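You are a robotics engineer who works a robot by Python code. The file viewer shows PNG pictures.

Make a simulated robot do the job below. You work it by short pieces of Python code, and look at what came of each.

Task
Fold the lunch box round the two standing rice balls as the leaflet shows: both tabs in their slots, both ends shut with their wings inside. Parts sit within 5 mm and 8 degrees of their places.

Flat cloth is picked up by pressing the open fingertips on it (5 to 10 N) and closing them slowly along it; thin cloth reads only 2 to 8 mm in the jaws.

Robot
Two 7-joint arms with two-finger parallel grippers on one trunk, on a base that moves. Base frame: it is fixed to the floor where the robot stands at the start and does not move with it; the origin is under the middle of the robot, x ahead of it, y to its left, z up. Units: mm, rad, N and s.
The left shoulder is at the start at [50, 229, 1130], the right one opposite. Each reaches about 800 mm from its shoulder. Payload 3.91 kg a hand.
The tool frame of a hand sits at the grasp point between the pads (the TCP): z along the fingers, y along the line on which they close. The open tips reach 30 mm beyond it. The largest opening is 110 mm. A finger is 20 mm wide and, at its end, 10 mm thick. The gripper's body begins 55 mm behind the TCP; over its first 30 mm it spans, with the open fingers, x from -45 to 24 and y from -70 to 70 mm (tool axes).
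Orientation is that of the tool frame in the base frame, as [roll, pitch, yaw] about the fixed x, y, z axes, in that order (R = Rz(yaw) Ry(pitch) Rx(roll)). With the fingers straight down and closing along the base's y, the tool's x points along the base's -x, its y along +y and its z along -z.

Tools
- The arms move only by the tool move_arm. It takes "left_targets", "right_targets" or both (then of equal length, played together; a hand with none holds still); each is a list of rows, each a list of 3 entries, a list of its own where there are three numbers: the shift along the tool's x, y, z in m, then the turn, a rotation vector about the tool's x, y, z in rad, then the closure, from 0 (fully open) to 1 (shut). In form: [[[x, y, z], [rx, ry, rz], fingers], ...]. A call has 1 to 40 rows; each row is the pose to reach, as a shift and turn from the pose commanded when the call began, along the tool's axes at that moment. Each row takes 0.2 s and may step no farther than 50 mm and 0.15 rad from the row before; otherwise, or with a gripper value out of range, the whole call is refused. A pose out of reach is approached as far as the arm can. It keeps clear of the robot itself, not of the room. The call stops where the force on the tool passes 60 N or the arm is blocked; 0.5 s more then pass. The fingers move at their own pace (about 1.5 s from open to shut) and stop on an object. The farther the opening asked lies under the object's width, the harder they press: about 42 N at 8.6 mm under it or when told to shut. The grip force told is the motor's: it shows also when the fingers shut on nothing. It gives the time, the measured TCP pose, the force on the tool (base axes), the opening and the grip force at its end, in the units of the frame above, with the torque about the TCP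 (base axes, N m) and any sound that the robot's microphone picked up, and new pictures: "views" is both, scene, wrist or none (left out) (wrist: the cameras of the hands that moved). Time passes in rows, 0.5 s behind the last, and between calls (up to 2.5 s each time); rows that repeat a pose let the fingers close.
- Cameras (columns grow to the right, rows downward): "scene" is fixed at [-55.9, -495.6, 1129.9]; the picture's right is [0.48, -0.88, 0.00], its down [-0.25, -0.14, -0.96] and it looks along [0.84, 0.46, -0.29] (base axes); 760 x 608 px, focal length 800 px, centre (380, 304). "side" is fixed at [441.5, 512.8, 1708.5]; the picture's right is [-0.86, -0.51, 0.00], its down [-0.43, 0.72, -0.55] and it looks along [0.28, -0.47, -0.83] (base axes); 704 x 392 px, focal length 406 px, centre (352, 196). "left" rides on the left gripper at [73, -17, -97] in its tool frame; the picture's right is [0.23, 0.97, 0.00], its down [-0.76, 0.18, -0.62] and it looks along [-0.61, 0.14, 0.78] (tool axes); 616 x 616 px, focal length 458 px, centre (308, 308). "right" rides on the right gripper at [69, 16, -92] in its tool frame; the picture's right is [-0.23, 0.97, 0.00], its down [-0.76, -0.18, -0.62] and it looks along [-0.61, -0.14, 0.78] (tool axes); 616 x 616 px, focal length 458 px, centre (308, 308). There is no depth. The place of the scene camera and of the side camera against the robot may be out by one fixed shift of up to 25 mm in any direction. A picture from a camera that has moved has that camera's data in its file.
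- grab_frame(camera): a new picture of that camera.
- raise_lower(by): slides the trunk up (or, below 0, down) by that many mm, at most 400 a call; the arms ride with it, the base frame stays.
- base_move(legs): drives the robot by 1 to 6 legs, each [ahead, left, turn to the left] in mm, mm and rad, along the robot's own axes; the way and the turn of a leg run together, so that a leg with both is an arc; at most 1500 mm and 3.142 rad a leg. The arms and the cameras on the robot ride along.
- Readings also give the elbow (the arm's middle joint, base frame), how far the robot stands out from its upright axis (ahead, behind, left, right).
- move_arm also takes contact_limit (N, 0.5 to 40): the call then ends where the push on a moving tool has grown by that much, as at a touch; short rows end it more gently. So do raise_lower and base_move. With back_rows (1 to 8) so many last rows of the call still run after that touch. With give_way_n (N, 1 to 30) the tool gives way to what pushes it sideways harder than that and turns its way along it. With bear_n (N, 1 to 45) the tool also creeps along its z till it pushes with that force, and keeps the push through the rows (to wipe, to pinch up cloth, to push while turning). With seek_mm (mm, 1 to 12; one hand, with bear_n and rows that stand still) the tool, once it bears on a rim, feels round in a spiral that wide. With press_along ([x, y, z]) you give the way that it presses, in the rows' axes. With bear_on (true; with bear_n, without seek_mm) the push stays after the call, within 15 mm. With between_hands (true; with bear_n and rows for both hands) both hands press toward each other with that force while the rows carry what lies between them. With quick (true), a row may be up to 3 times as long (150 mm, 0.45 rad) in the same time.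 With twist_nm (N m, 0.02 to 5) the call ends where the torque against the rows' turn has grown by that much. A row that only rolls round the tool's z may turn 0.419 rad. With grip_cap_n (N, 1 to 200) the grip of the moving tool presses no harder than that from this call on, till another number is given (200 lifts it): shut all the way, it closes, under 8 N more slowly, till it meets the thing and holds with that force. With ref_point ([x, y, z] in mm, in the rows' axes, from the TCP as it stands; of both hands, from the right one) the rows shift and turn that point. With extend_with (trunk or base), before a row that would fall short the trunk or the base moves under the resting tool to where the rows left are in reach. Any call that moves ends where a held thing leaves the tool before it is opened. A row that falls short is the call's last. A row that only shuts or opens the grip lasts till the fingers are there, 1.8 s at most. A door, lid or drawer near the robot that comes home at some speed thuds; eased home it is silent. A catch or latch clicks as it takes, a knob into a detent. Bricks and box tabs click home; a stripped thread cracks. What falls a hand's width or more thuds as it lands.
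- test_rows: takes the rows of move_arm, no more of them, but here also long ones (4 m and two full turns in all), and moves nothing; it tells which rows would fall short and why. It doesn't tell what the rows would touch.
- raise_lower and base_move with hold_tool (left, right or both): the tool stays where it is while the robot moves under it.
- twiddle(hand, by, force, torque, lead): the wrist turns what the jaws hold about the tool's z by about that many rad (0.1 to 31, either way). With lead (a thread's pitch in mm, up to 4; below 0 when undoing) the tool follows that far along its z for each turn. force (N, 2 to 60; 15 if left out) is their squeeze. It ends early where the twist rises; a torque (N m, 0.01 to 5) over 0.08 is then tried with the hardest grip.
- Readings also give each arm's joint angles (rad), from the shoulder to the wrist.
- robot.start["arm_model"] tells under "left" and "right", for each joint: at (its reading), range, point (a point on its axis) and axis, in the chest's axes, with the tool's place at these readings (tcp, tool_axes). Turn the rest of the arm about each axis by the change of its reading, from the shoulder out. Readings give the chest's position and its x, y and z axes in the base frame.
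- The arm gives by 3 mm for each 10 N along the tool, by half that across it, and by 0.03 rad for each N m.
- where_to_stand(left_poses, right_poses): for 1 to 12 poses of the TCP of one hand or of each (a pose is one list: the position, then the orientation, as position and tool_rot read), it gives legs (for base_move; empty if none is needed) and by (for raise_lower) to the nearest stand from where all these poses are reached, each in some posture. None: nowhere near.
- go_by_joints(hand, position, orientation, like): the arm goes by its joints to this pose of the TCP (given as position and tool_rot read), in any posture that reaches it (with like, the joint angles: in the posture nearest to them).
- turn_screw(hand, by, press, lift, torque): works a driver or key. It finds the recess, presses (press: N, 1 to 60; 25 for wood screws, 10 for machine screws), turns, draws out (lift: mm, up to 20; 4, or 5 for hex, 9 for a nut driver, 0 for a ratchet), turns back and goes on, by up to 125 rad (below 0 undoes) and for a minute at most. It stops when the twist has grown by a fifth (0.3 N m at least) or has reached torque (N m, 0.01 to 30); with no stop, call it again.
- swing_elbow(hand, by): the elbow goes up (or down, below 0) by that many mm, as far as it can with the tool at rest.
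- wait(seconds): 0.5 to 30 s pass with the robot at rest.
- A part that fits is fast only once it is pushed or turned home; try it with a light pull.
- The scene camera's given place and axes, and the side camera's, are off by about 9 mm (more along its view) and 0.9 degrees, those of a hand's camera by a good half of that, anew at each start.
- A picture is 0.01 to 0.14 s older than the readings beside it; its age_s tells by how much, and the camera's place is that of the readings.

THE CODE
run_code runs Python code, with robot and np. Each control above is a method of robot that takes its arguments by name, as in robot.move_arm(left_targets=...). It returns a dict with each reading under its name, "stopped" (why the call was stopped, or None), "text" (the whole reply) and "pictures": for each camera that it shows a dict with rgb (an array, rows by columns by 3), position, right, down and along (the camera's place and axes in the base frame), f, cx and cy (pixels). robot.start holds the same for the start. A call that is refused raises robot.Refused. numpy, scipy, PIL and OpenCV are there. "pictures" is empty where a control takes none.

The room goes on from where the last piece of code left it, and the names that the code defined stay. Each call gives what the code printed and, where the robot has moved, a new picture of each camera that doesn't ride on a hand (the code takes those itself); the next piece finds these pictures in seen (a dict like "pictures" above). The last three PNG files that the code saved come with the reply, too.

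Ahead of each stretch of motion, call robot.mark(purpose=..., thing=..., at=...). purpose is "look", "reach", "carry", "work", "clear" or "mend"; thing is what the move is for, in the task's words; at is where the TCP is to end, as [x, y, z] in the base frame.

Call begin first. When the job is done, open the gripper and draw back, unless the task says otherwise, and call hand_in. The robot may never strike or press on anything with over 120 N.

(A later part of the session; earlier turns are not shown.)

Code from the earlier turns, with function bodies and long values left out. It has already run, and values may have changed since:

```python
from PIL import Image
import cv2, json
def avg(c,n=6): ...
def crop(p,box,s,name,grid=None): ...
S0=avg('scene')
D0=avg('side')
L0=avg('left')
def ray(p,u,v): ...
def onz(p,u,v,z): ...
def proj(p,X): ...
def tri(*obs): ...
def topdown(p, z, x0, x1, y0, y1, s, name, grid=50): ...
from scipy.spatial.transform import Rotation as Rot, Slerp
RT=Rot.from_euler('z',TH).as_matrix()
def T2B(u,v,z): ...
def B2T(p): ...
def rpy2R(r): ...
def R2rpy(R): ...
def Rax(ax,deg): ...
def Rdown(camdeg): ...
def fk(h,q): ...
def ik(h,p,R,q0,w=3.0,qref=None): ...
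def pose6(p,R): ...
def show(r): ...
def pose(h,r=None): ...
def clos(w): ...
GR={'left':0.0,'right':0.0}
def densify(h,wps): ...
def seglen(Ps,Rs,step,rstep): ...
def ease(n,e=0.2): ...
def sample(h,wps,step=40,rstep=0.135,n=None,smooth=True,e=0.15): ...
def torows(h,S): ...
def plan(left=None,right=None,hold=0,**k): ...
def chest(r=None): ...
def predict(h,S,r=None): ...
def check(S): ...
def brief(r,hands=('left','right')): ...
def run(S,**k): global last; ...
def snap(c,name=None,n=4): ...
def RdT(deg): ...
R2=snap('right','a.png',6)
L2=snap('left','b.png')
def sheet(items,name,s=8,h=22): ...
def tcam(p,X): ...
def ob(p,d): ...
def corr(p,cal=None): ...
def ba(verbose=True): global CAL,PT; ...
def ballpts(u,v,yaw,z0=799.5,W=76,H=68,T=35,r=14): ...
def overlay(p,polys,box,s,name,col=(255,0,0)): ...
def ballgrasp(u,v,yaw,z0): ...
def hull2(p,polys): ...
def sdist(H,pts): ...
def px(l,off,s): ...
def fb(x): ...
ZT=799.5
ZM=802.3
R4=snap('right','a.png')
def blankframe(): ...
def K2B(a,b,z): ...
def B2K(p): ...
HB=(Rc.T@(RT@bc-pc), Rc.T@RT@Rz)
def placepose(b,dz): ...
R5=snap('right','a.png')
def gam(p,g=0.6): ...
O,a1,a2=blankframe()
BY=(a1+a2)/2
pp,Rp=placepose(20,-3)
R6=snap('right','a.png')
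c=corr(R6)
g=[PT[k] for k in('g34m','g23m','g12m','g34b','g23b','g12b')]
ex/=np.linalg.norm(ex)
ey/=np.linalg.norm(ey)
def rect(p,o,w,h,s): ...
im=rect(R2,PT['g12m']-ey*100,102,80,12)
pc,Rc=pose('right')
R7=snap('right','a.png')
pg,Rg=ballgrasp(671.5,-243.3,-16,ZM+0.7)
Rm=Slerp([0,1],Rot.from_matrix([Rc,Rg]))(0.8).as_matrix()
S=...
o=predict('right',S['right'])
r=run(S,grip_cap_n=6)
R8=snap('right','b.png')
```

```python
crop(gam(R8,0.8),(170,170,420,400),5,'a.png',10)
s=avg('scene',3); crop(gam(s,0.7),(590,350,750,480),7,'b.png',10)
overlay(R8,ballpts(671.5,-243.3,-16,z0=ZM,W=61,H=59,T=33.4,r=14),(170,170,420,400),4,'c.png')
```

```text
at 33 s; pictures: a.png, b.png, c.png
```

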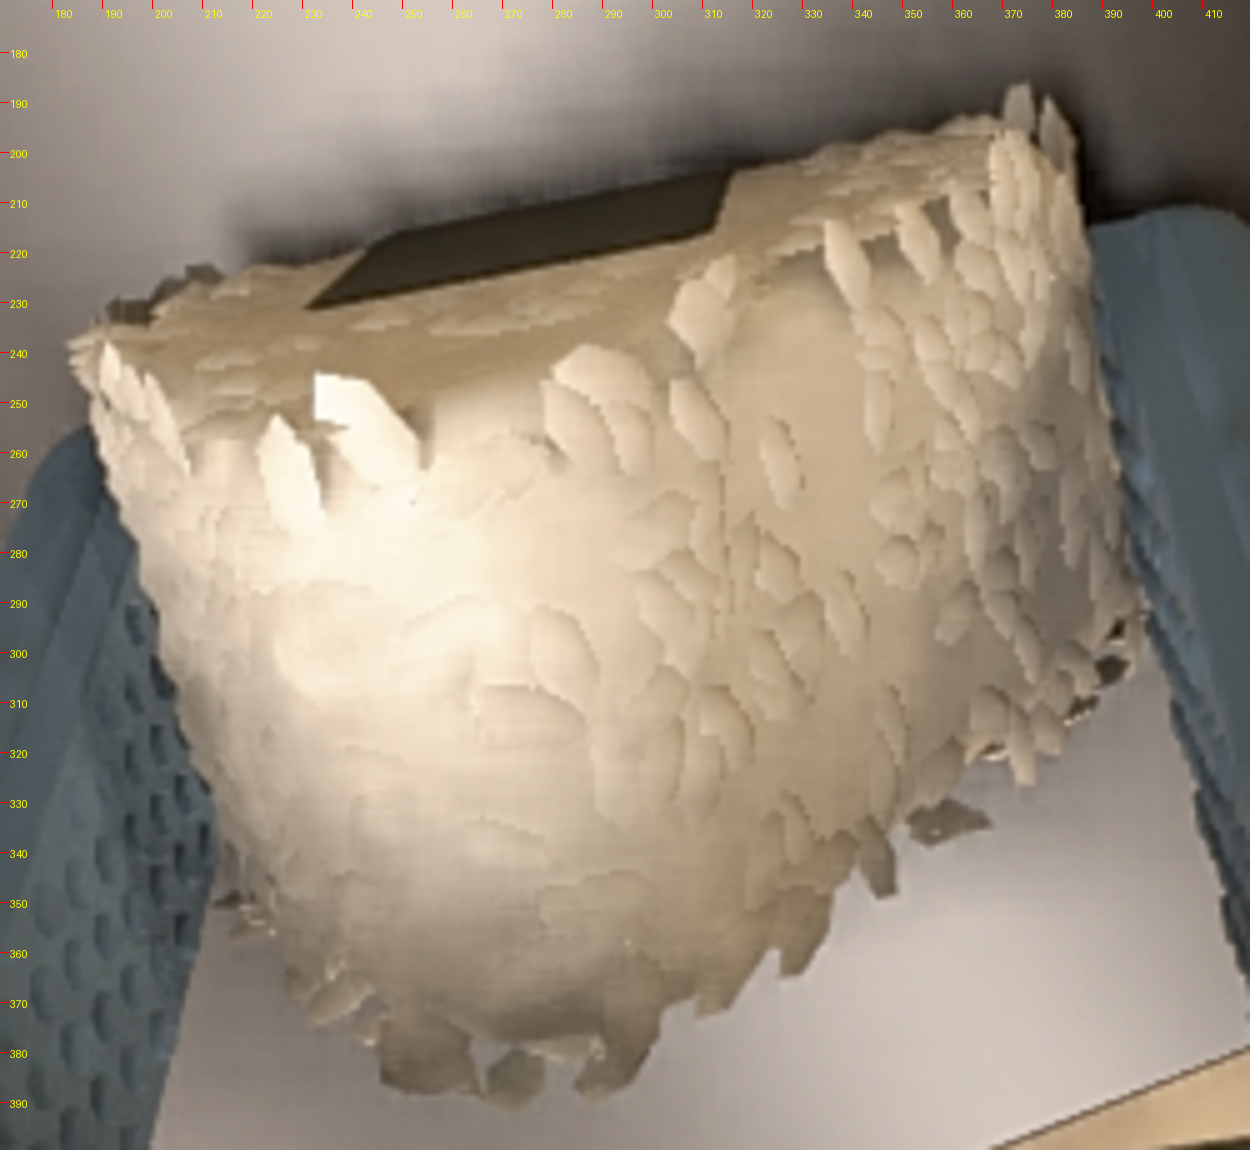

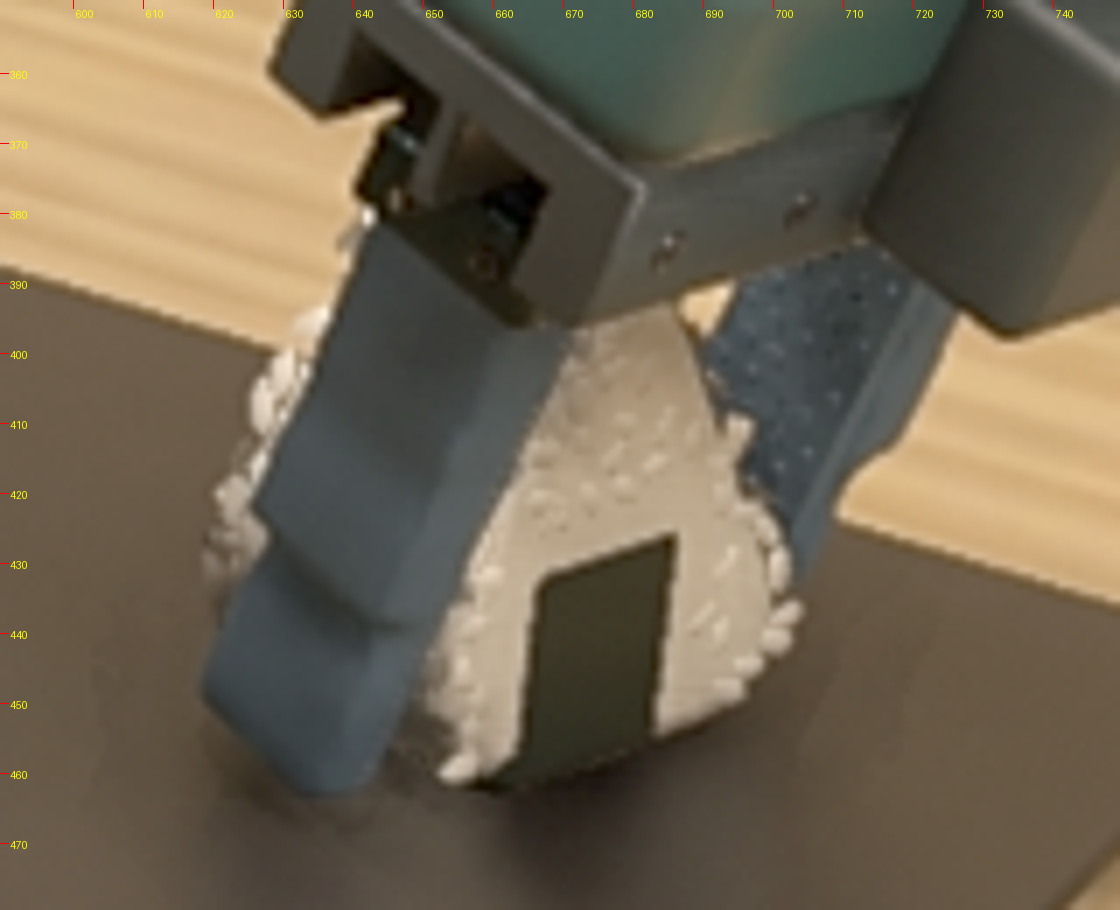

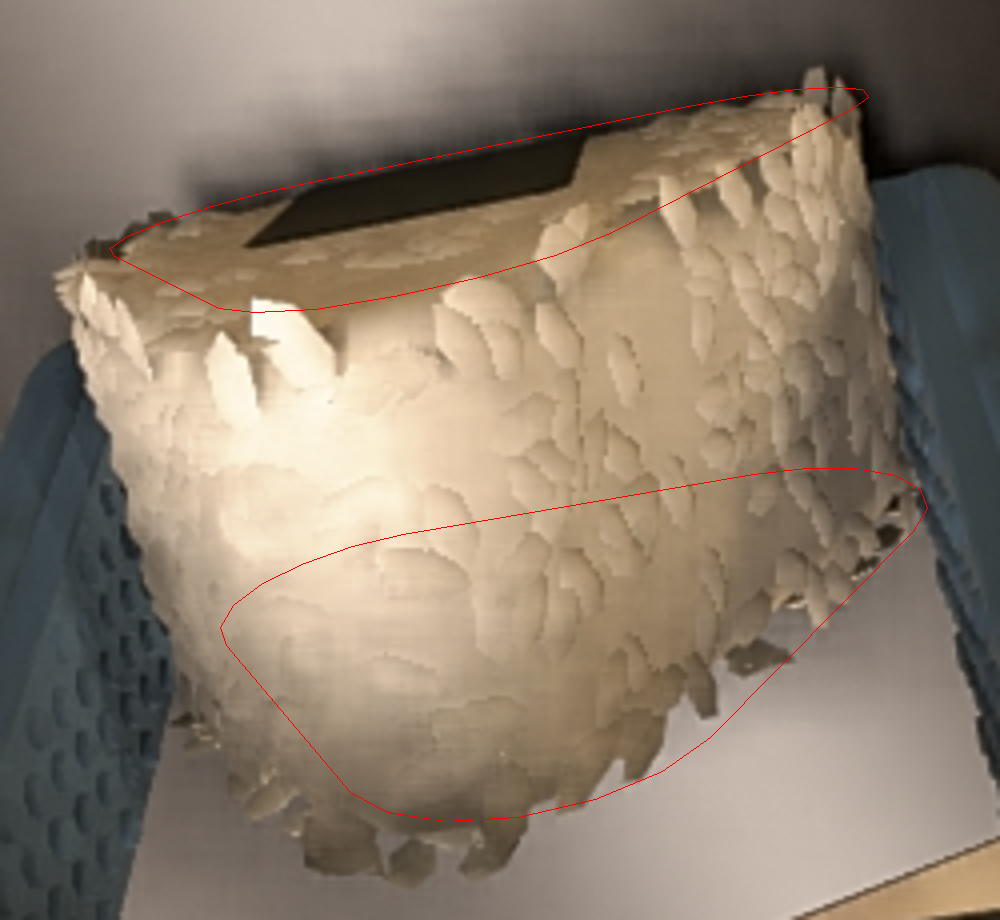

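```python
for p,pts in((R4,((264,217),(336.5,200.7),(253,231),(336,213))),(R8,((246,216.5),(316.5,203),(230.5,231.5),(312,215.5)))):
    c=corr(p); n0,n1=[onz(c,u,v,ZM) for u,v in pts[:2]]
    d=n1-n0; d/=np.linalg.norm(d); nn=np.array([-d[1],d[0],0])
    tp=[]
    for u,v in pts[2:]:
        o,dd=ray(c,u,v); tp.append(o+dd*((n0-o)@nn)/(dd@nn))
    print('yawT',np.degrees(np.arctan2(d[1],d[0]))+14.5,'tool',[((x-p['tcp'])@p['R']).round(1) for x in(n0,n1,*tp)],'h',[round(x[2]-ZM,1) for x in tp])
c=corr(R7); print([B2K(onz(c,u,v,ZT+1.2)).round(1) for u,v in((82,17),(122,52),(132,50),(146,130),(156,128),(171,208),(181,207),(191,271),(200,270))])
overlay(R7,[(np.array(P)@RT-[0,0,0])@RT.T for P in ballpts(*B2T(K2B(0,22,0))[:2],BY,z0=ZT+1.2,W=61,H=59,T=33.4,r=14)],(60,0,460,300),3,'a.png')
```

```text
yawT 12.204795362059635 tool [array([ 12.1, -11.9,  41.9]), array([12.7, 14.1, 42.1]), array([ 19.6, -11.2,  18.6]), array([20.3, 14.4, 18.2])] h [np.float64(24.5), np.float64(25.1)]
yawT -16.484773488266153 tool [array([ 12.6, -17.6,  42.3]), array([12.2,  7.5, 42.2]), array([ 21.1, -16.6,  16.3]), array([20.3,  7.7, 17.5])] h [np.float64(27.3), np.float64(26.0)]
[array([-69.5,  63.4,   1.2]), array([-57.9,  48.2,   1.2]), array([-53.5,  48. ,   1.2]), array([-58.1,  18.1,   1.2]), array([-53.5,  18. ,   1.2]), array([-57.9, -15.6,   1.2]), array([-53.2, -16.1,   1.2]), array([-57.8, -45.8,   1.2]), array([-53.4, -46.2,   1.2])]
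at 33 s; pictures: a.png
```

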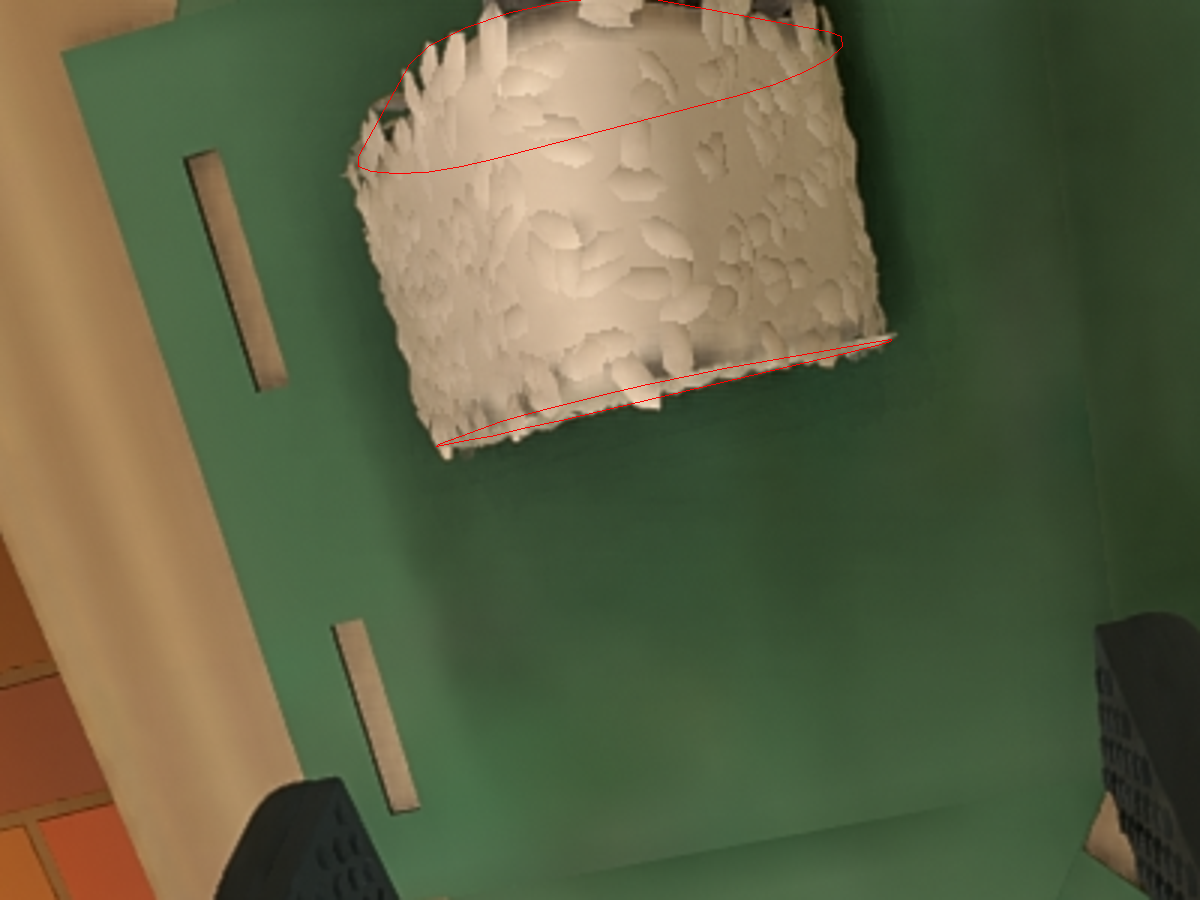

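```python
pc,Rc=pose('right'); c=corr(R8)
n0,n1=[B2T(onz(c,u,v,ZM)) for u,v in((246,216.5),(316.5,203))]
yaw=-16.2; Rz=Rax([0,0,1],yaw); mid=(n0+n1)/2; ax=Rz[:,0]; nv=Rz[:,1]
bc=ax*(mid@ax+1.8)+nv*(mid@nv-16.7); bc[2]=ZM; print(bc)
HB=(Rc.T@(RT@bc-pc), Rc.T@RT@Rz)
pp,Rp=placepose(-22.2,12)
S=plan(right=[(pc+T2B(0,12,45),Rc),(T2B(672,-100,915),Slerp([0,1],Rot.from_matrix([Rc,Rp]))(0.25).as_matrix()),(T2B(662,290,910),Rp),(pp+T2B(0,-28,16),Rp),(pp,Rp)],step=36,e=0.27)
robot.mark(purpose='carry',thing='second rice ball',at=placepose(-22.2,0)[0].tolist())
r=run(S)
R9=snap('right','a.png'); c=corr(R9)
print('ball',B2K(pose('right')[0]+pose('right')[1]@HB[0]))
overlay(gam(R9),[[K2B(-58,s*17,1.2),K2B(-53.4,s*17,1.2),K2B(-53.4,s*47,1.2),K2B(-58,s*47,1.2)] for s in(1,-1)]+[[K2B(-69.9,62.7,1.2),K2B(279,62.7,1.2),K2B(279,-62.7,1.2),K2B(-69.9,-62.7,1.2)]],(40,0,500,420),2.6,'b.png')
```

```text
[ 668.32 -242.94  802.3 ]
t 39.5 stopped None | sound: []
right T [661.56 476.11 847.1 ] rpy [3.133, -0.316, 1.288] F_T [-0.29 -0.49 -0.6 ] tq [-0.02, 0.01, -0.01] w 60.7 g 4.5 elbowT [ 671.  121. 1082.] q [1.428, -0.227, -1.733, 1.236, -1.717, 1.091, 0.161]
ball [  2.47 -22.54  11.28]
at 39 s; pictures: scene, side, a.png, b.png
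```

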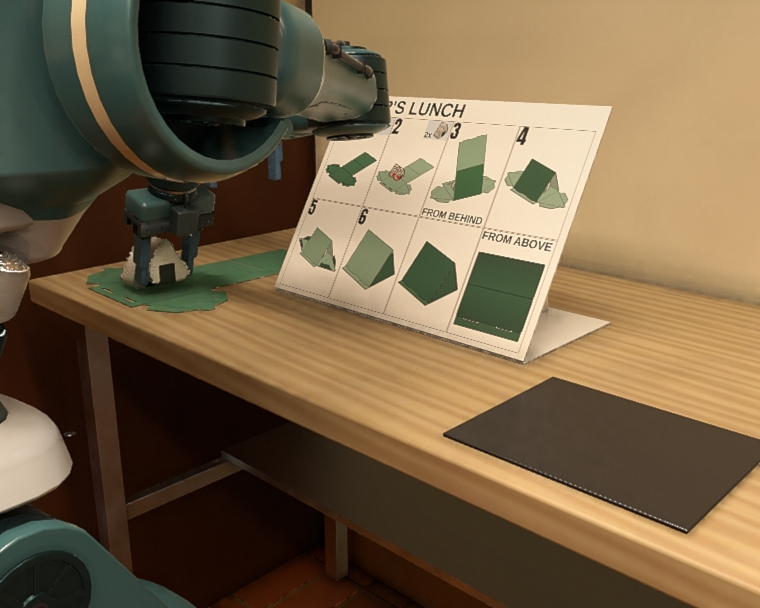

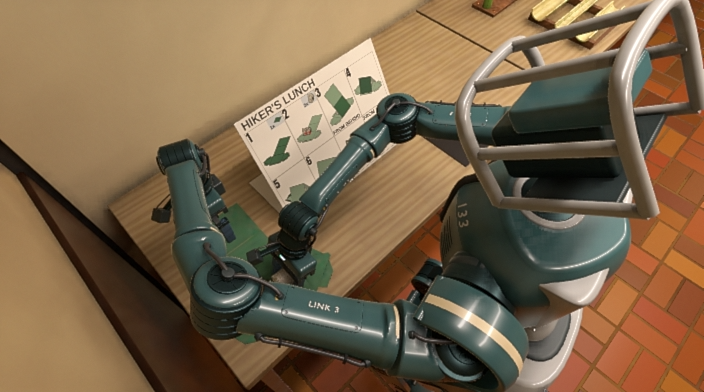

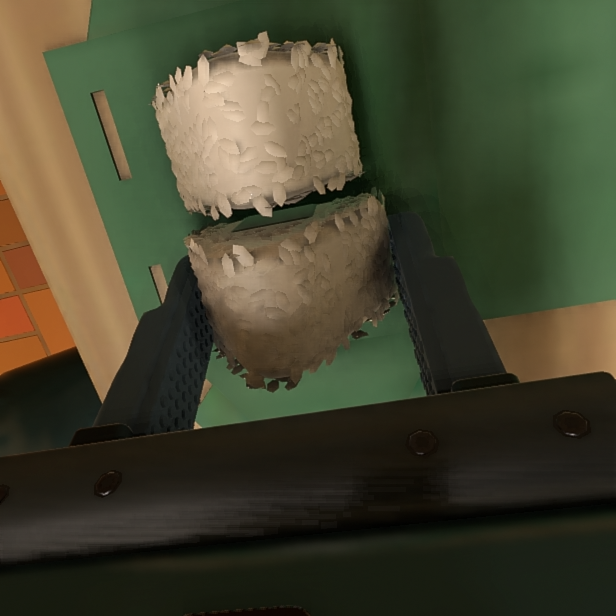

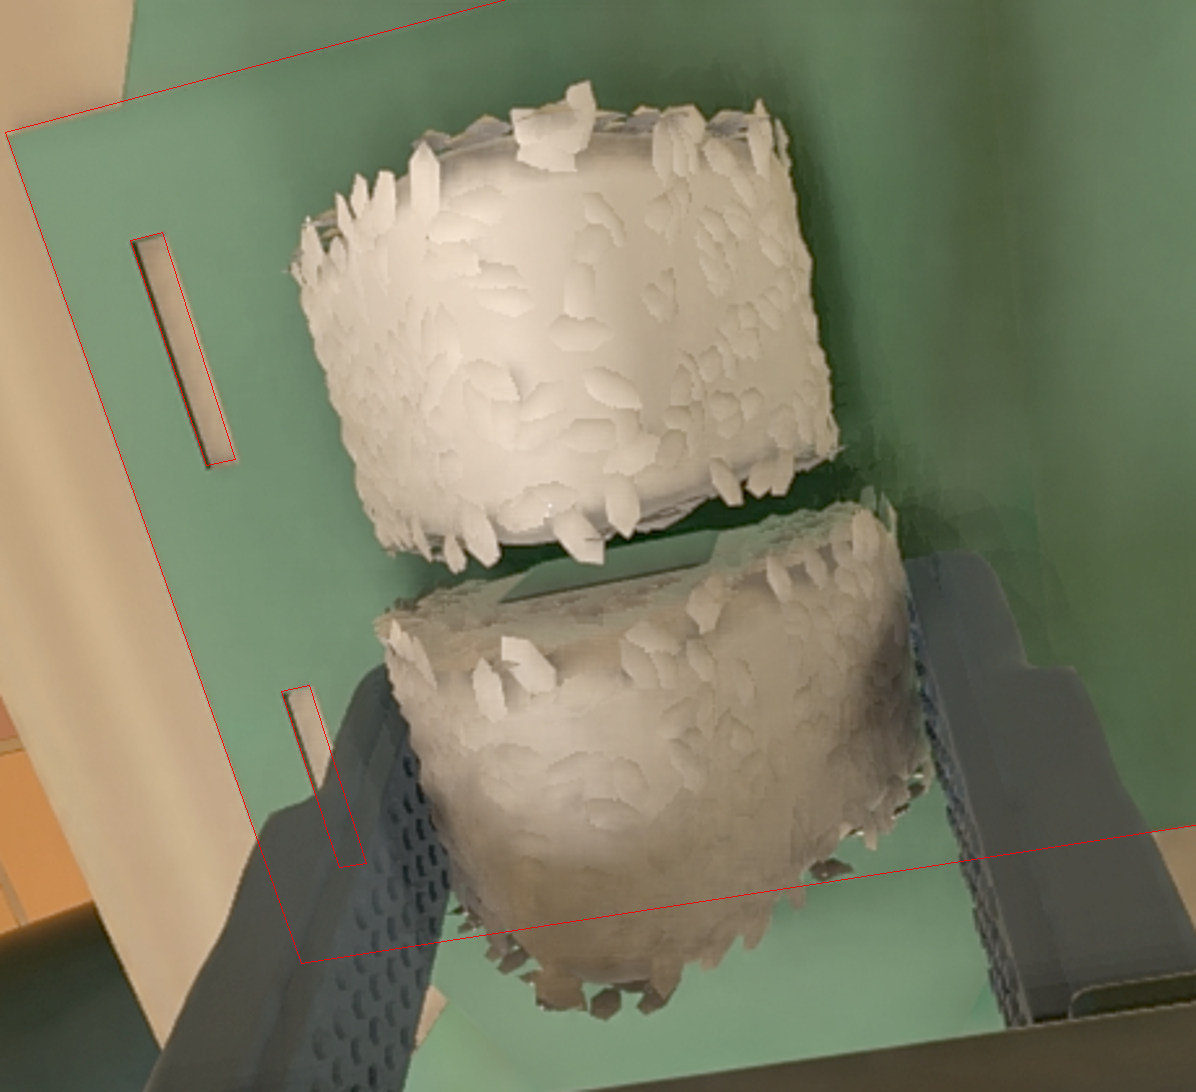

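```python
pp,Rp=placepose(-22.2,-3)
S=plan(right=[(placepose(-22.2,5)[0],Rp),(pp,Rp)],step=4,e=0.1)
r=run(S,contact_limit=2.5)
print('ball',B2K(pose('right')[0]+pose('right')[1]@HB[0]))
R10=snap('right','a.png')
overlay(gam(R10),[[K2B(-58,s*17,1.2),K2B(-53.4,s*17,1.2),K2B(-53.4,s*47,1.2),K2B(-58,s*47,1.2)] for s in(1,-1)]+ballpts(*B2T(K2B(0,-22.2,0))[:2],BY,z0=ZT+1.2,W=61,H=59,T=33.4,r=14)+ballpts(*B2T(K2B(0,22.2,0))[:2],BY,z0=ZT+1.2,W=61,H=59,T=33.4,r=14),(40,0,500,420),2.6,'b.png')
```

```text
t 41.1 stopped stopped in row 4 (right hand): the force on the tool changed by as much as was asked; the commanded pose now lies on the row's line, as far along as the tool got | sound: []
right T [660.25 476.8  837.5 ] rpy [-3.139, -0.32, 1.282] F_T [ 0.97 -0.16  0.7 ] tq [0.07, 0.0, -0.03] w 60.4 g 4.9 elbowT [ 669.  122. 1074.] q [1.407, -0.227, -1.747, 1.229, -1.728, 1.07, 0.162]
ball [  0.76 -21.75   1.74]
at 41 s; pictures: scene, side, a.png, b.png
```

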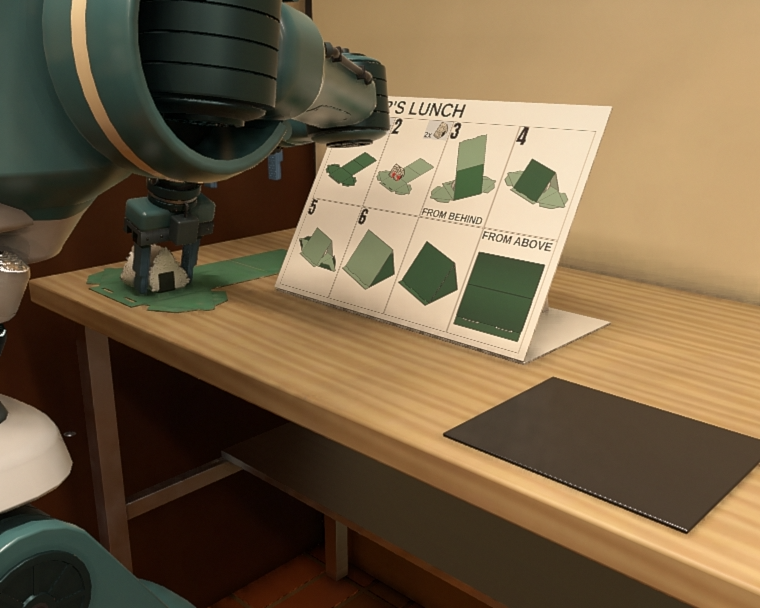

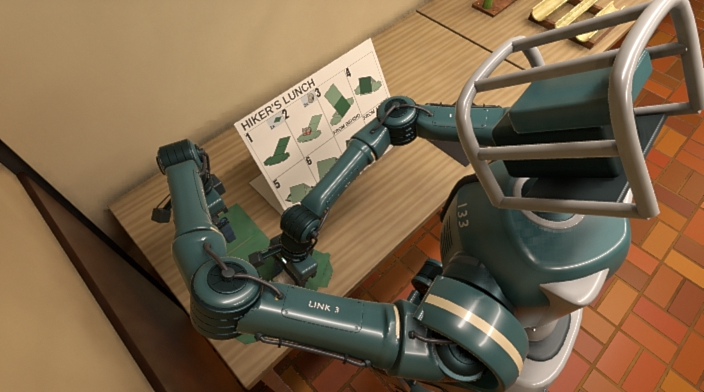

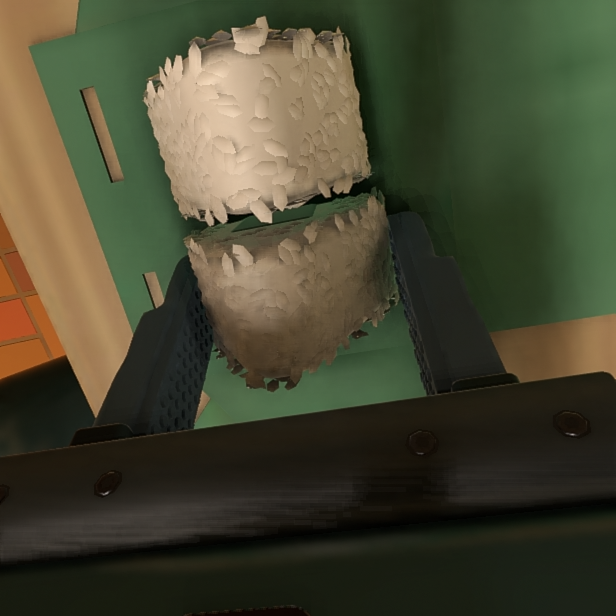

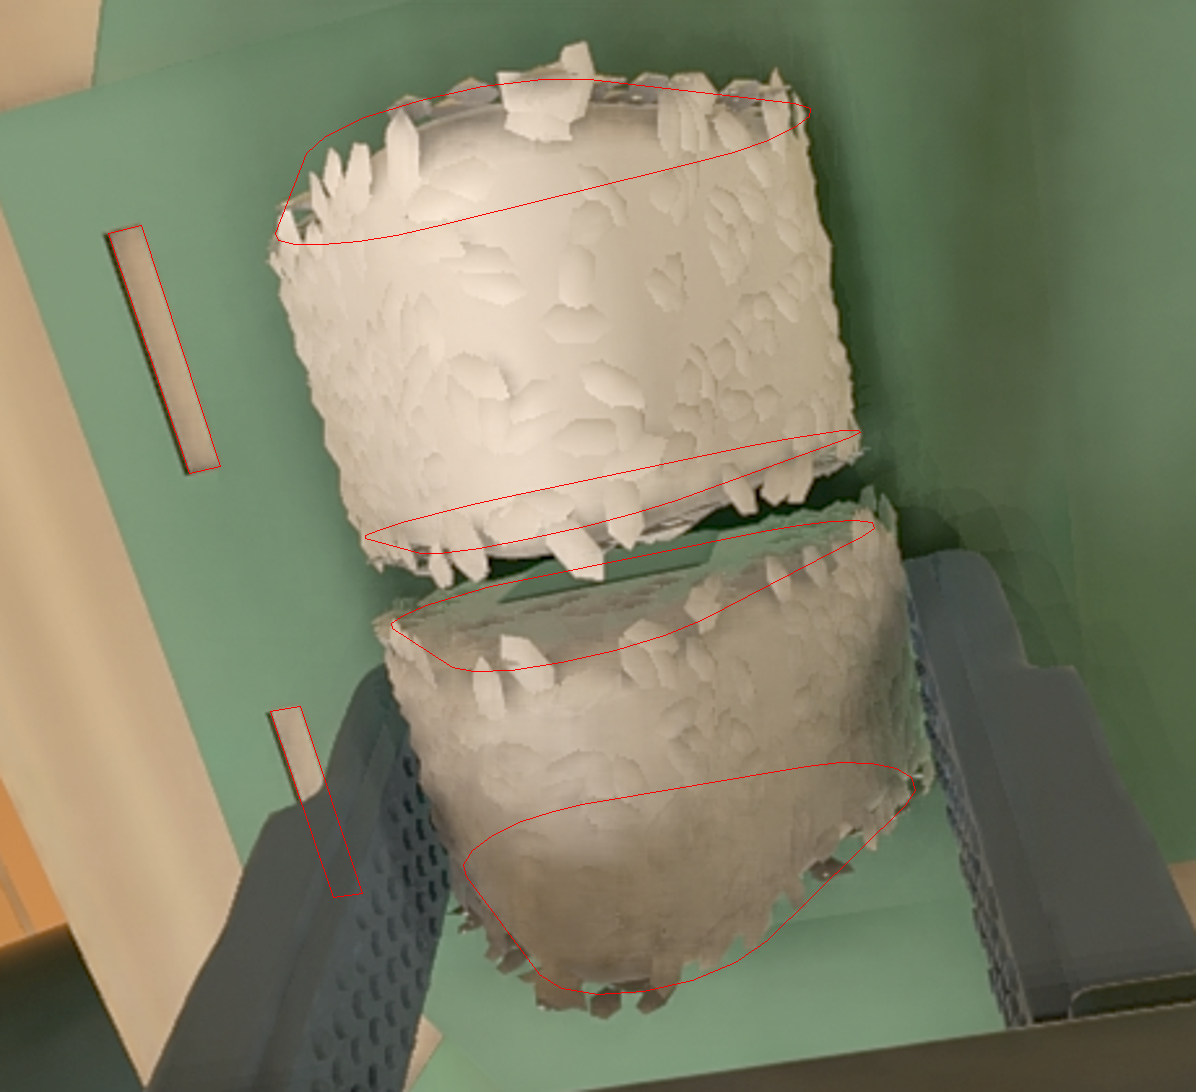

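```python
RK=RT@Rax([0,0,1],BY); EA,EB,EZ=RK.T
def RdK(deg): return RK@Rdown(deg)
LA=112.0; LB=110.7; H0=np.array([56.5,0.6])
def toolat(pt,R,off): return np.array(pt)-R@np.array(off,float)     # TCP so that tool point 'off' lies at pt
Rh=Rax(EA,45)@RdK(90)
ph=toolat(K2B(0,-88,1.2),Rh,[-10,0,30])
print('hold tcp',B2K(ph),'x',Rh[:,0]@RK,'y',Rh[:,1]@RK,'z',Rh[:,2]@RK)
def RL(tilt): return Rax(EB,tilt)@RdK(90)      # + tilt: fingers point toward the robot
print(RL(10)[:,2]@RK, RL(10)[:,1]@RK)
FP=[0,55,30]
def lp(a,z,tilt,b=0): R=RL(tilt); return (toolat(K2B(a,b,z),R,FP),R,0.0)
path=[lp(285,0,1.4)]
for th in range(0,96,10): path.append(lp(168.5+108*np.cos(np.radians(th)),108*np.sin(np.radians(th)),1.4))
for al in range(0,121,10):
    a=np.radians(al); ph_=np.radians(al+95); C=H0+LA*np.array([np.cos(a),np.sin(a)])+32*np.array([np.cos(ph_),np.sin(ph_)])
    path.append(lp(*C,max(0,(al-40)/80*20)))
o=predict('left',sample('left',path,n=60,smooth=False))
for x in o[::4]+o[-1:]: print(x[0].round(),round(x[1],1),x[2])
```

```text
hold tcp [  -0.   -102.14   29.48] x [0.   0.71 0.71] y [ 1. -0. -0.] z [ 0.    0.71 -0.71]
[-0.17  0.   -0.98] [ 0.98  0.   -0.17]
[ 554.  606. 1193.] 0.0 [ 1.84  0.48 -2.02  1.13 -1.22  1.4   1.9 ]
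[ 563.  597. 1180.] 0.0 [ 1.79  0.45 -2.02  1.07 -1.22  1.37  1.88]
[ 578.  579. 1157.] 0.0 [ 1.71  0.38 -2.02  0.96 -1.23  1.34  1.84]
[ 594.  550. 1124.] 0.0 [ 1.59  0.27 -2.02  0.76 -1.22  1.31  1.76]
[ 598.  542. 1113.] 0.0 [ 1.56  0.24 -2.02  0.71 -1.22  1.29  1.75]
[ 586.  567. 1146.] 0.0 [ 1.67  0.33 -2.02  0.9  -1.22  1.33  1.83]
[ 563.  599. 1176.] 0.0 [ 1.78  0.45 -2.03  1.15 -1.23  1.34  1.94]
[ 533.  630. 1196.] 0.0 [ 1.87  0.58 -2.05  1.4  -1.26  1.34  2.05]
[ 522.  643. 1189.] 0.0 [ 1.85  0.64 -2.08  1.52 -1.31  1.27  2.11]
[ 528.  643. 1169.] 0.0 [ 1.77  0.63 -2.11  1.52 -1.37  1.17  2.13]
[ 509.  656. 1188.] 0.0 [ 1.86  0.7  -2.1   1.63 -1.36  1.22  2.17]
[ 482.  672. 1203.] 0.0 [ 1.95  0.79 -2.1   1.78 -1.34  1.3   2.21]
[ 463.  682. 1211.] 0.0 [ 2.02  0.85 -2.1   1.87 -1.26  1.41  2.23]
[ 448.  691. 1209.] 0.0 [ 2.04  0.9  -2.13  1.97 -1.22  1.48  2.26]
[ 442.  696. 1203.] 0.0 [ 2.02  0.93 -2.16  2.02 -1.21  1.5   2.27]
[ 442.  697. 1199.] 0.0 [ 2.01  0.94 -2.18  2.03 -1.21  1.5   2.28]
at 41 s; pictures: none, as the robot has not moved
```

```python
c=corr(L0); print('wall foot',[B2T(onz(c,u,v,0)).round() for u,v in[(592,0),(430,215),(352,318)]], 'table corner',B2T(onz(corr(L2),326.6,376.6,ZT)))
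print('upper wall/corner post',B2T(tri((corr(S0),311,118),(corr(D0),20,173))[0]))
pc,Rc=pose('right')
phov=ph+[0,0,8]
Rm=Slerp([0,1],Rot.from_matrix([Rc,Rh]))
S=sample('right',[(pc+RK@[0,-12,9],Rm(0.05).as_matrix(),clos(80)),(pc+RK@[0,-50,14],Rm(0.6).as_matrix(),clos(80)),(phov,Rh,clos(80))],step=16,rstep=0.1,e=0.25)
S={'right':[(pc,Rc,clos(80))]+[(p,R,clos(80)) for p,R,g in S]}
for p,R,g in S['right']: print(B2K(p+R@[-10,0,30]).round(1),B2K(p+R@[10,0,30]).round(1),B2K(p+R@[24,0,-55]).round(1),B2K(p+R@[-45,0,-55]).round(1))
o=predict('right',S['right']); print(max(x[1] for x in o),o[-1])
robot.mark(purpose='reach',thing='lunch box right end, to hold it down',at=ph.tolist())
r=run(S); R11=snap('right','a.png')
```

```text
wall foot [array([ 86., 760.,   0.]), array([644., 765.,   0.]), array([1063.,  768.,    0.])] table corner [553.81 685.02 799.5 ]
upper wall/corner post [1199.61  764.82  992.2 ]
[  4.2 -30.1   6.4] [  4.1 -11.1  12.7] [  4.4 -24.6  97.8] [  4.8 -90.1  76.1]
[  4.2 -35.2  11.5] [  4.1 -16.3  18. ] [  4.4 -30.7 102.9] [  4.8 -95.9  80.5]
[  4.3 -45.1  16.6] [  4.2 -26.5  23.9] [  4.5 -44.7 108.1] [   4.8 -108.9   82.7]
[  4.6 -56.5  19.4] [  4.6 -38.6  28.4] [  4.8 -64.7 110.5] [   5.  -126.2   79.3]
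[  4.6 -67.7  21.2] [  4.5 -50.8  31.9] [  4.7 -84.5 111.2] [   4.9 -142.8   74.3]
[  3.3 -77.1  20.2] [  3.3 -61.3  32.5] [   3.4 -102.2  108.3] [   3.5 -156.8   66.1]
[  1.3 -84.5  13.7] [  1.3 -69.7  27.2] [   1.4 -116.9   99.3] [   1.4 -167.7   52.7]
[  0.  -88.    9.2] [  0.  -73.9  23.3] [   0.  -124.1   93.3] [   0.  -172.9   44.6]
0.00021108286454535124 (array([ 694.57,  -21.44, 1024.01]), np.float64(0.00010223148646880639), array([ 1.24,  0.25, -1.73,  1.79, -2.24,  0.67,  0.43]))
t 43.4 stopped None | sound: []
right T [651.77 406.95 836.2 ] rpy [3.136, -0.782, 1.283] F_T [-0.6  -1.29 -0.3 ] tq [0.03, 0.0, 0.0] w 80.5 g 0.1 elbowT [ 698.  -20. 1031.] q [1.262, 0.239, -1.749, 1.785, -2.239, 0.661, 0.447]
at 43 s; pictures: scene, side, a.png
```

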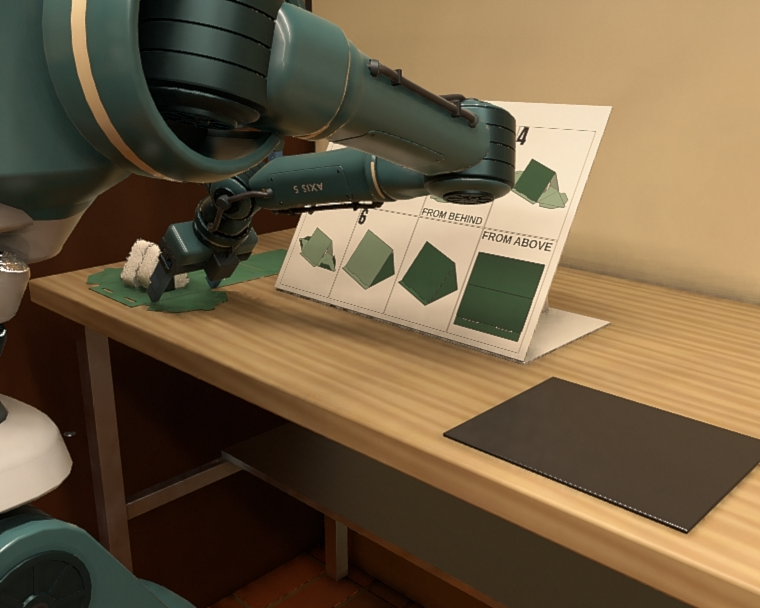

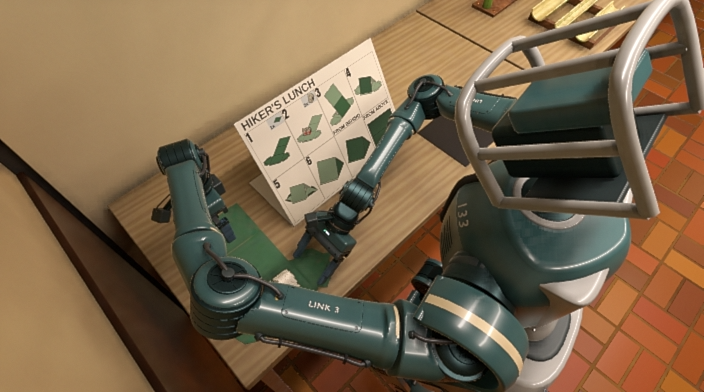

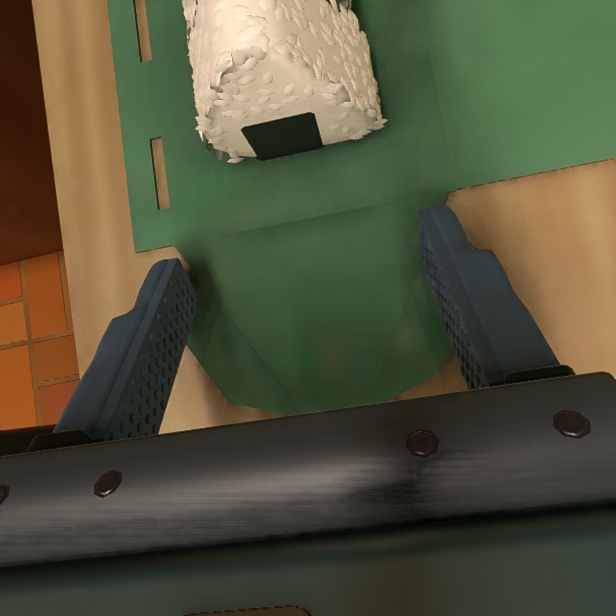

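```python
c=corr(R11); print('ball2 nori',[B2K(onz(c,u,v,ZT+1.2)).round(1) for u,v in((258,160),(322,147))])
pc,Rc=pose('right')
S={'right':[(pc+[0,0,-3],Rh,clos(80)),(pc+[0,0,-5],Rh,clos(80))]+[(pc+[0,0,-5],Rh,clos(80))]*7}
robot.mark(purpose='work',thing='lunch box, hold it down',at=ph.tolist())
r=run(S,bear_n=18,press_along=(Rc.T@[0,0,-1]).tolist(),bear_on=True); print(r['text'])
pc,Rc=pose('right'); print([B2K(pc+Rc@[-10,s*45,30]) for s in(1,-1)])
R12=snap('right','a.png')
```

```text
ball2 nori [array([-14.2, -35.5,   1.2]), array([ 11.2, -35.9,   1.2])]
t 45.3 stopped None | sound: []
right T [651.88 407.7  829.2 ] rpy [3.14, -0.809, 1.277] F_T [-0.17 -0.56 17.8 ] tq [0.21, -0.08, 0.02] w 80.5 g 0.0 elbowT [ 690.  -21. 1021.] q [1.223, 0.244, -1.742, 1.773, -2.285, 0.635, 0.45]
time_s: 45.3
left_position: [939.6, 294.7, 961.8]
left_tool_rot: [-3.139, -0.003, 1.282]
left_ft_force: [0.5, -0.5, 0.5]
left_mean force: [0.0, -0.01, 0.19]
left_torque: [-0.04, 0.02, -0.03]
left_width: 109.9
left_grip_force: 0.1
left_joint angles: [1.847, 0.49, -2.014, 1.14, -1.218, 1.403, 1.899]
left_elbow: [684.3, 448.0, 1195.0]
right_position: [733.2, 231.5, 829.2]
right_tool_rot: [3.14, -0.809, 1.277]
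right_ft_force: [-0.3, -0.5, 17.8]
right_mean force: [-0.41, -0.2, 18.33]
right_still pressing with: 18
right_torque: [0.21, -0.08, 0.02]
right_width: 80.5
right_grip_force: 0.0
right_joint angles: [1.223, 0.244, -1.742, 1.773, -2.285, 0.635, 0.45]
right_elbow: [662.6, -193.1, 1021.2]
right joints allow a turn about the tool's z of: [3.316, -4.538]
trunk travel left (down, up): [-346.0, 157.0]
robot x, y, heading: [350.3, 110.0, -0.05]
stands out: [654.0, 295.0, 431.0, 339.0]
chest position: [342.9, 107.9, 1126.2]
chest axes: [[0.9986, -0.0524, 0.0011], [0.0524, 0.9986, 0.0005], [-0.0012, -0.0004, 1.0]]
[array([ 43.85, -84.67,   1.81]), array([-46.15, -84.63,   1.71])]
at 45 s; pictures: scene, side, a.png
```

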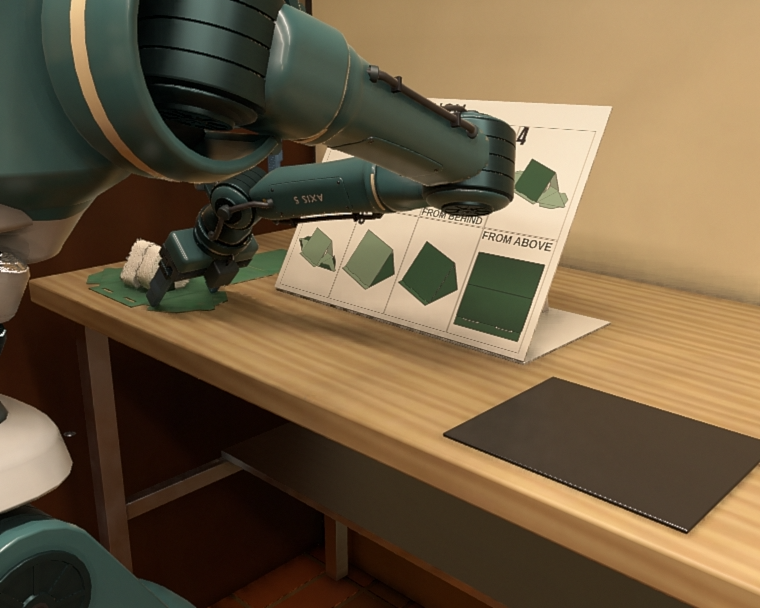

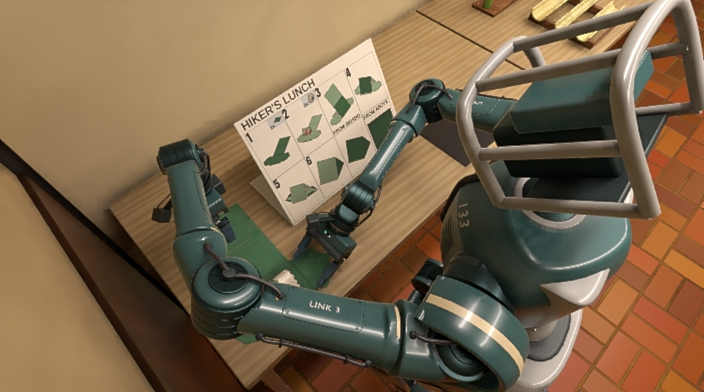

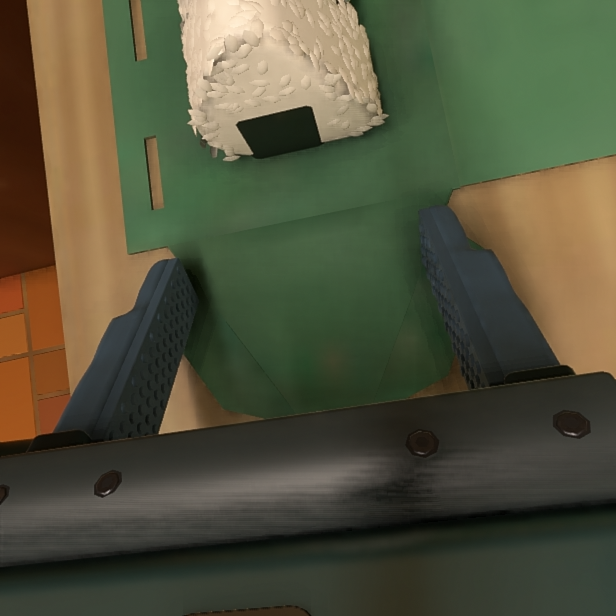

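```python
p1,Rl,_=lp(287,8,1.4)
robot.mark(purpose='reach',thing='lunch box roof panel, far edge',at=p1.tolist())
S=plan(left=[(p1+RK@[-12,3,40],Rl),(p1,Rl)],step=22,e=0.3)
r=run(S)
r=robot.swing_elbow(hand='left',by=45); last=r; brief(r)
L4=snap('left','a.png')
def fpK(h='left',off=FP): p,R=pose(h); return B2K(p+R@np.array(off,float))
print(fpK(),fpK(off=[0,-55,30]),fpK(off=[10,55,30]),fpK(off=[-10,55,30]))
overlay(L4,[[K2B(279.3,62.7,1.2),K2B(168.5,62.7,1.2),K2B(168.5,-62.7,1.2),K2B(279.3,-62.7,1.2)]],(300,100,616,440),3.5,'b.png')
```

```text
t 48.3 stopped None | sound: []
left T [889.1  496.94 838.9 ] rpy [-3.119, 0.004, 1.273] F_T [ 0.32 -0.43 -0.1 ] tq [0.0, 0.02, -0.04] w 109.9 g 0.1 elbowT [ 605.  521. 1101.] q [1.518, 0.176, -1.997, 0.564, -1.216, 1.323, 1.674]
t 49.4 stopped None | sound: []
left T [889.22 496.46 837.5 ] rpy [-3.119, 0.004, 1.273] F_T [-0.32  0.85 -0.1 ] tq [-0.03, 0.01, 0.01] w 109.9 g 0.1 elbowT [ 610.  509. 1122.] q [1.597, 0.112, -2.377, 0.553, -0.831, 1.23, 1.611]
right T [651.79 407.68 829.2 ] rpy [3.141, -0.812, 1.276] F_T [ 0.1 -0.8 18.7] tq [0.26, -0.09, -0.01] w 80.5 g 0.1 elbowT [ 690.  -21. 1021.] q [1.22, 0.246, -1.744, 1.772, -2.288, 0.632, 0.45]
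[286.58  -1.24   6.77] [176.6   -0.87   9.25] [286.61   8.76   6.73] [286.54 -11.24   6.81]
at 49 s; pictures: scene, side, a.png, b.png
```

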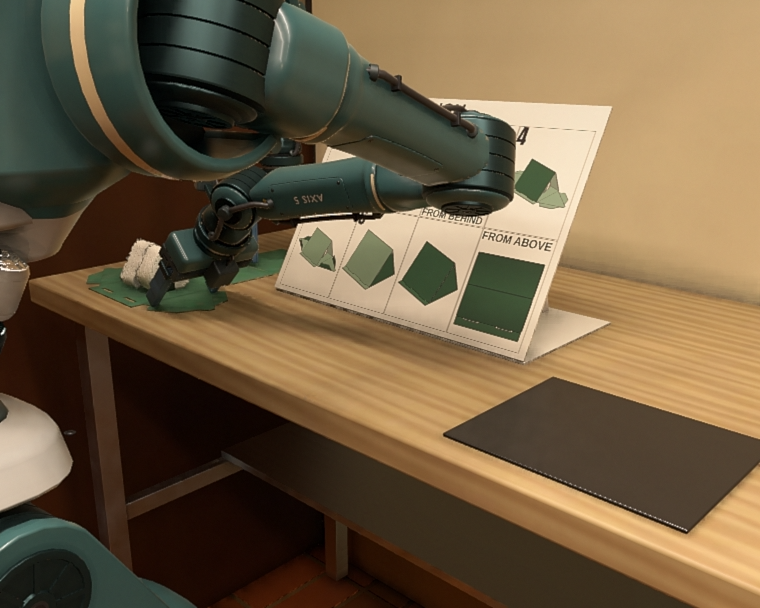

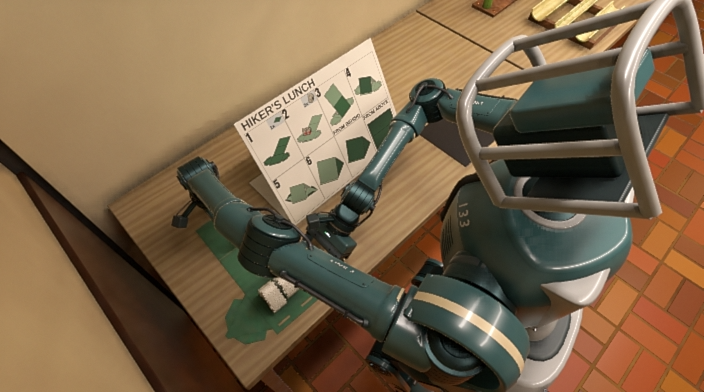

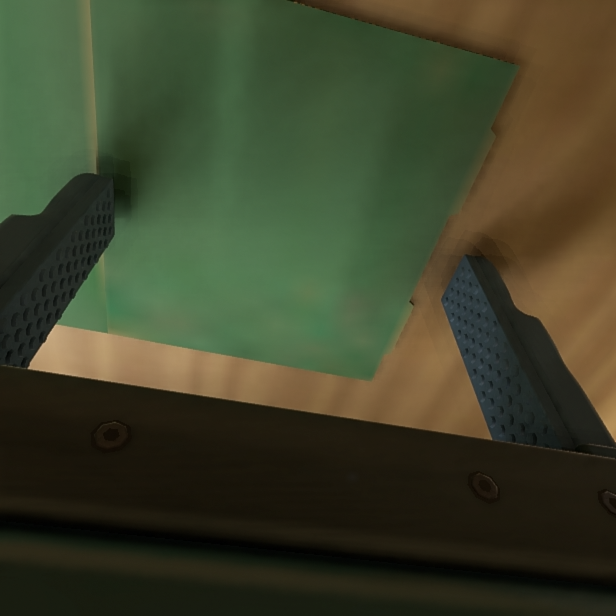

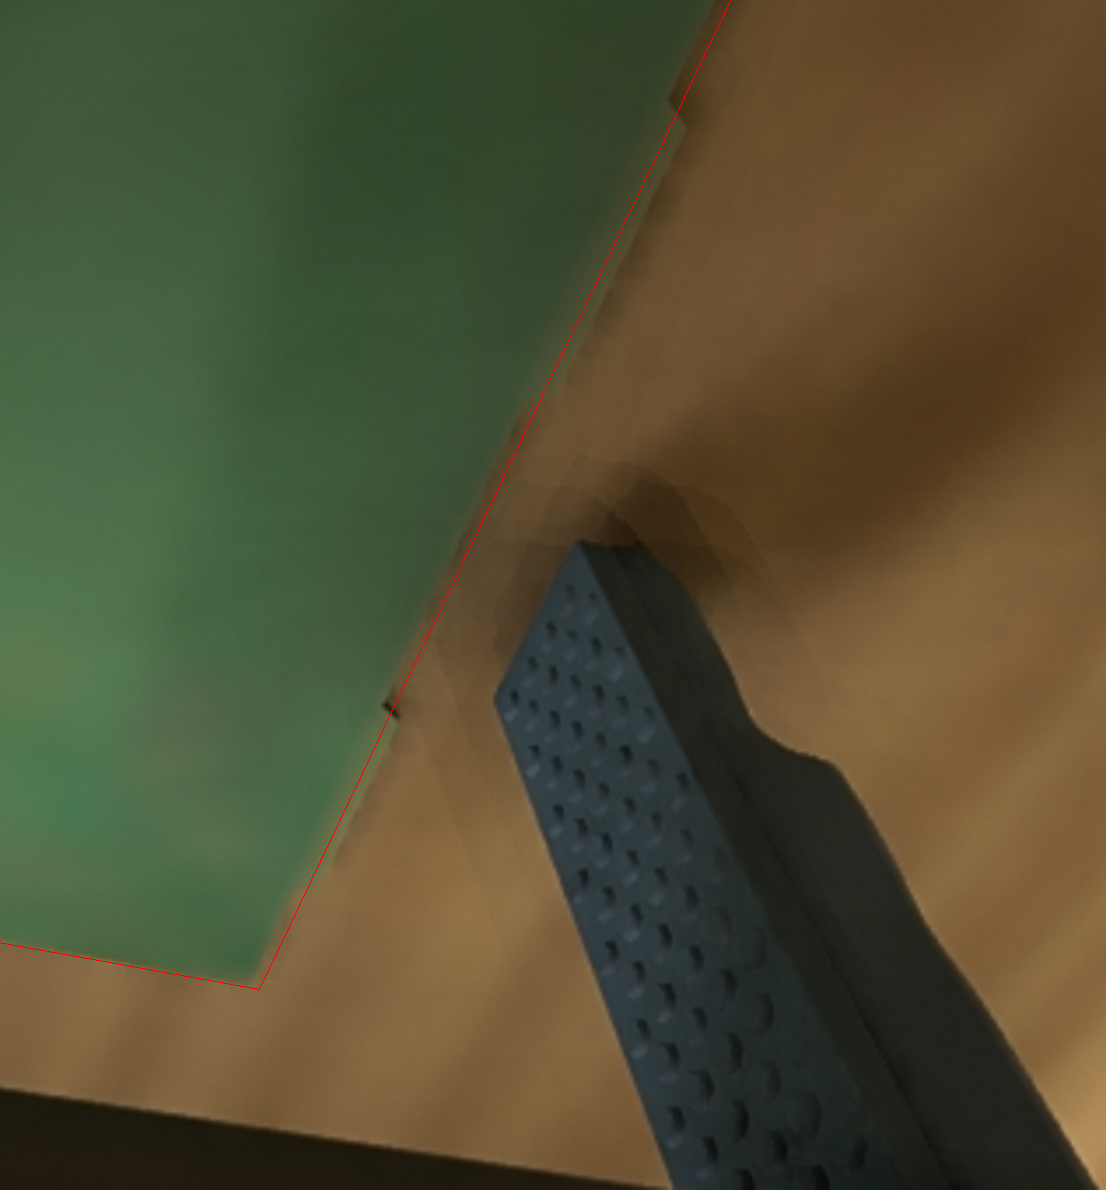

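```python
def mv(h,deltas,R=None,g=None,**k):
    p,Rc=pose(h); R=Rc if R is None else R; g=GR[h] if g is None else g
    return run({h:[(p+RK@np.array(d,float),R,g) for d in deltas]},**k)
r=mv('left',[(-1.5,0.5,-2.5),(-3,1,-4.5),(-3.5,1,-6),(-3.5,1,-7),(-3.5,1,-8),(-3.5,1,-9),(-3.5,1,-10)],contact_limit=2)
print(fpK(),fpK(off=[0,-55,30]),fpK(off=[10,55,30]),fpK(off=[-10,55,30]))
L5=snap('left'); crop(gam(L5),(380,190,540,340),7,'a.png',10)
```

```text
t 50.9 stopped stopped in row 5 (left hand): the force on the tool changed by as much as was asked; the commanded pose now lies on the row's line, as far along as the tool got | sound: []
left T [885.73 496.79 831.9 ] rpy [-3.119, 0.004, 1.273] F_T [0.67 0.59 0.1 ] tq [0.01, -0.03, 0.0] w 109.9 g 0.1 elbowT [ 608.  509. 1120.] q [1.606, 0.124, -2.393, 0.588, -0.824, 1.208, 1.62]
[283.07  -1.05   1.17] [173.1   -0.68   3.65] [283.1    8.95   1.13] [283.04 -11.05   1.21]
at 51 s; pictures: scene, side, a.png
```

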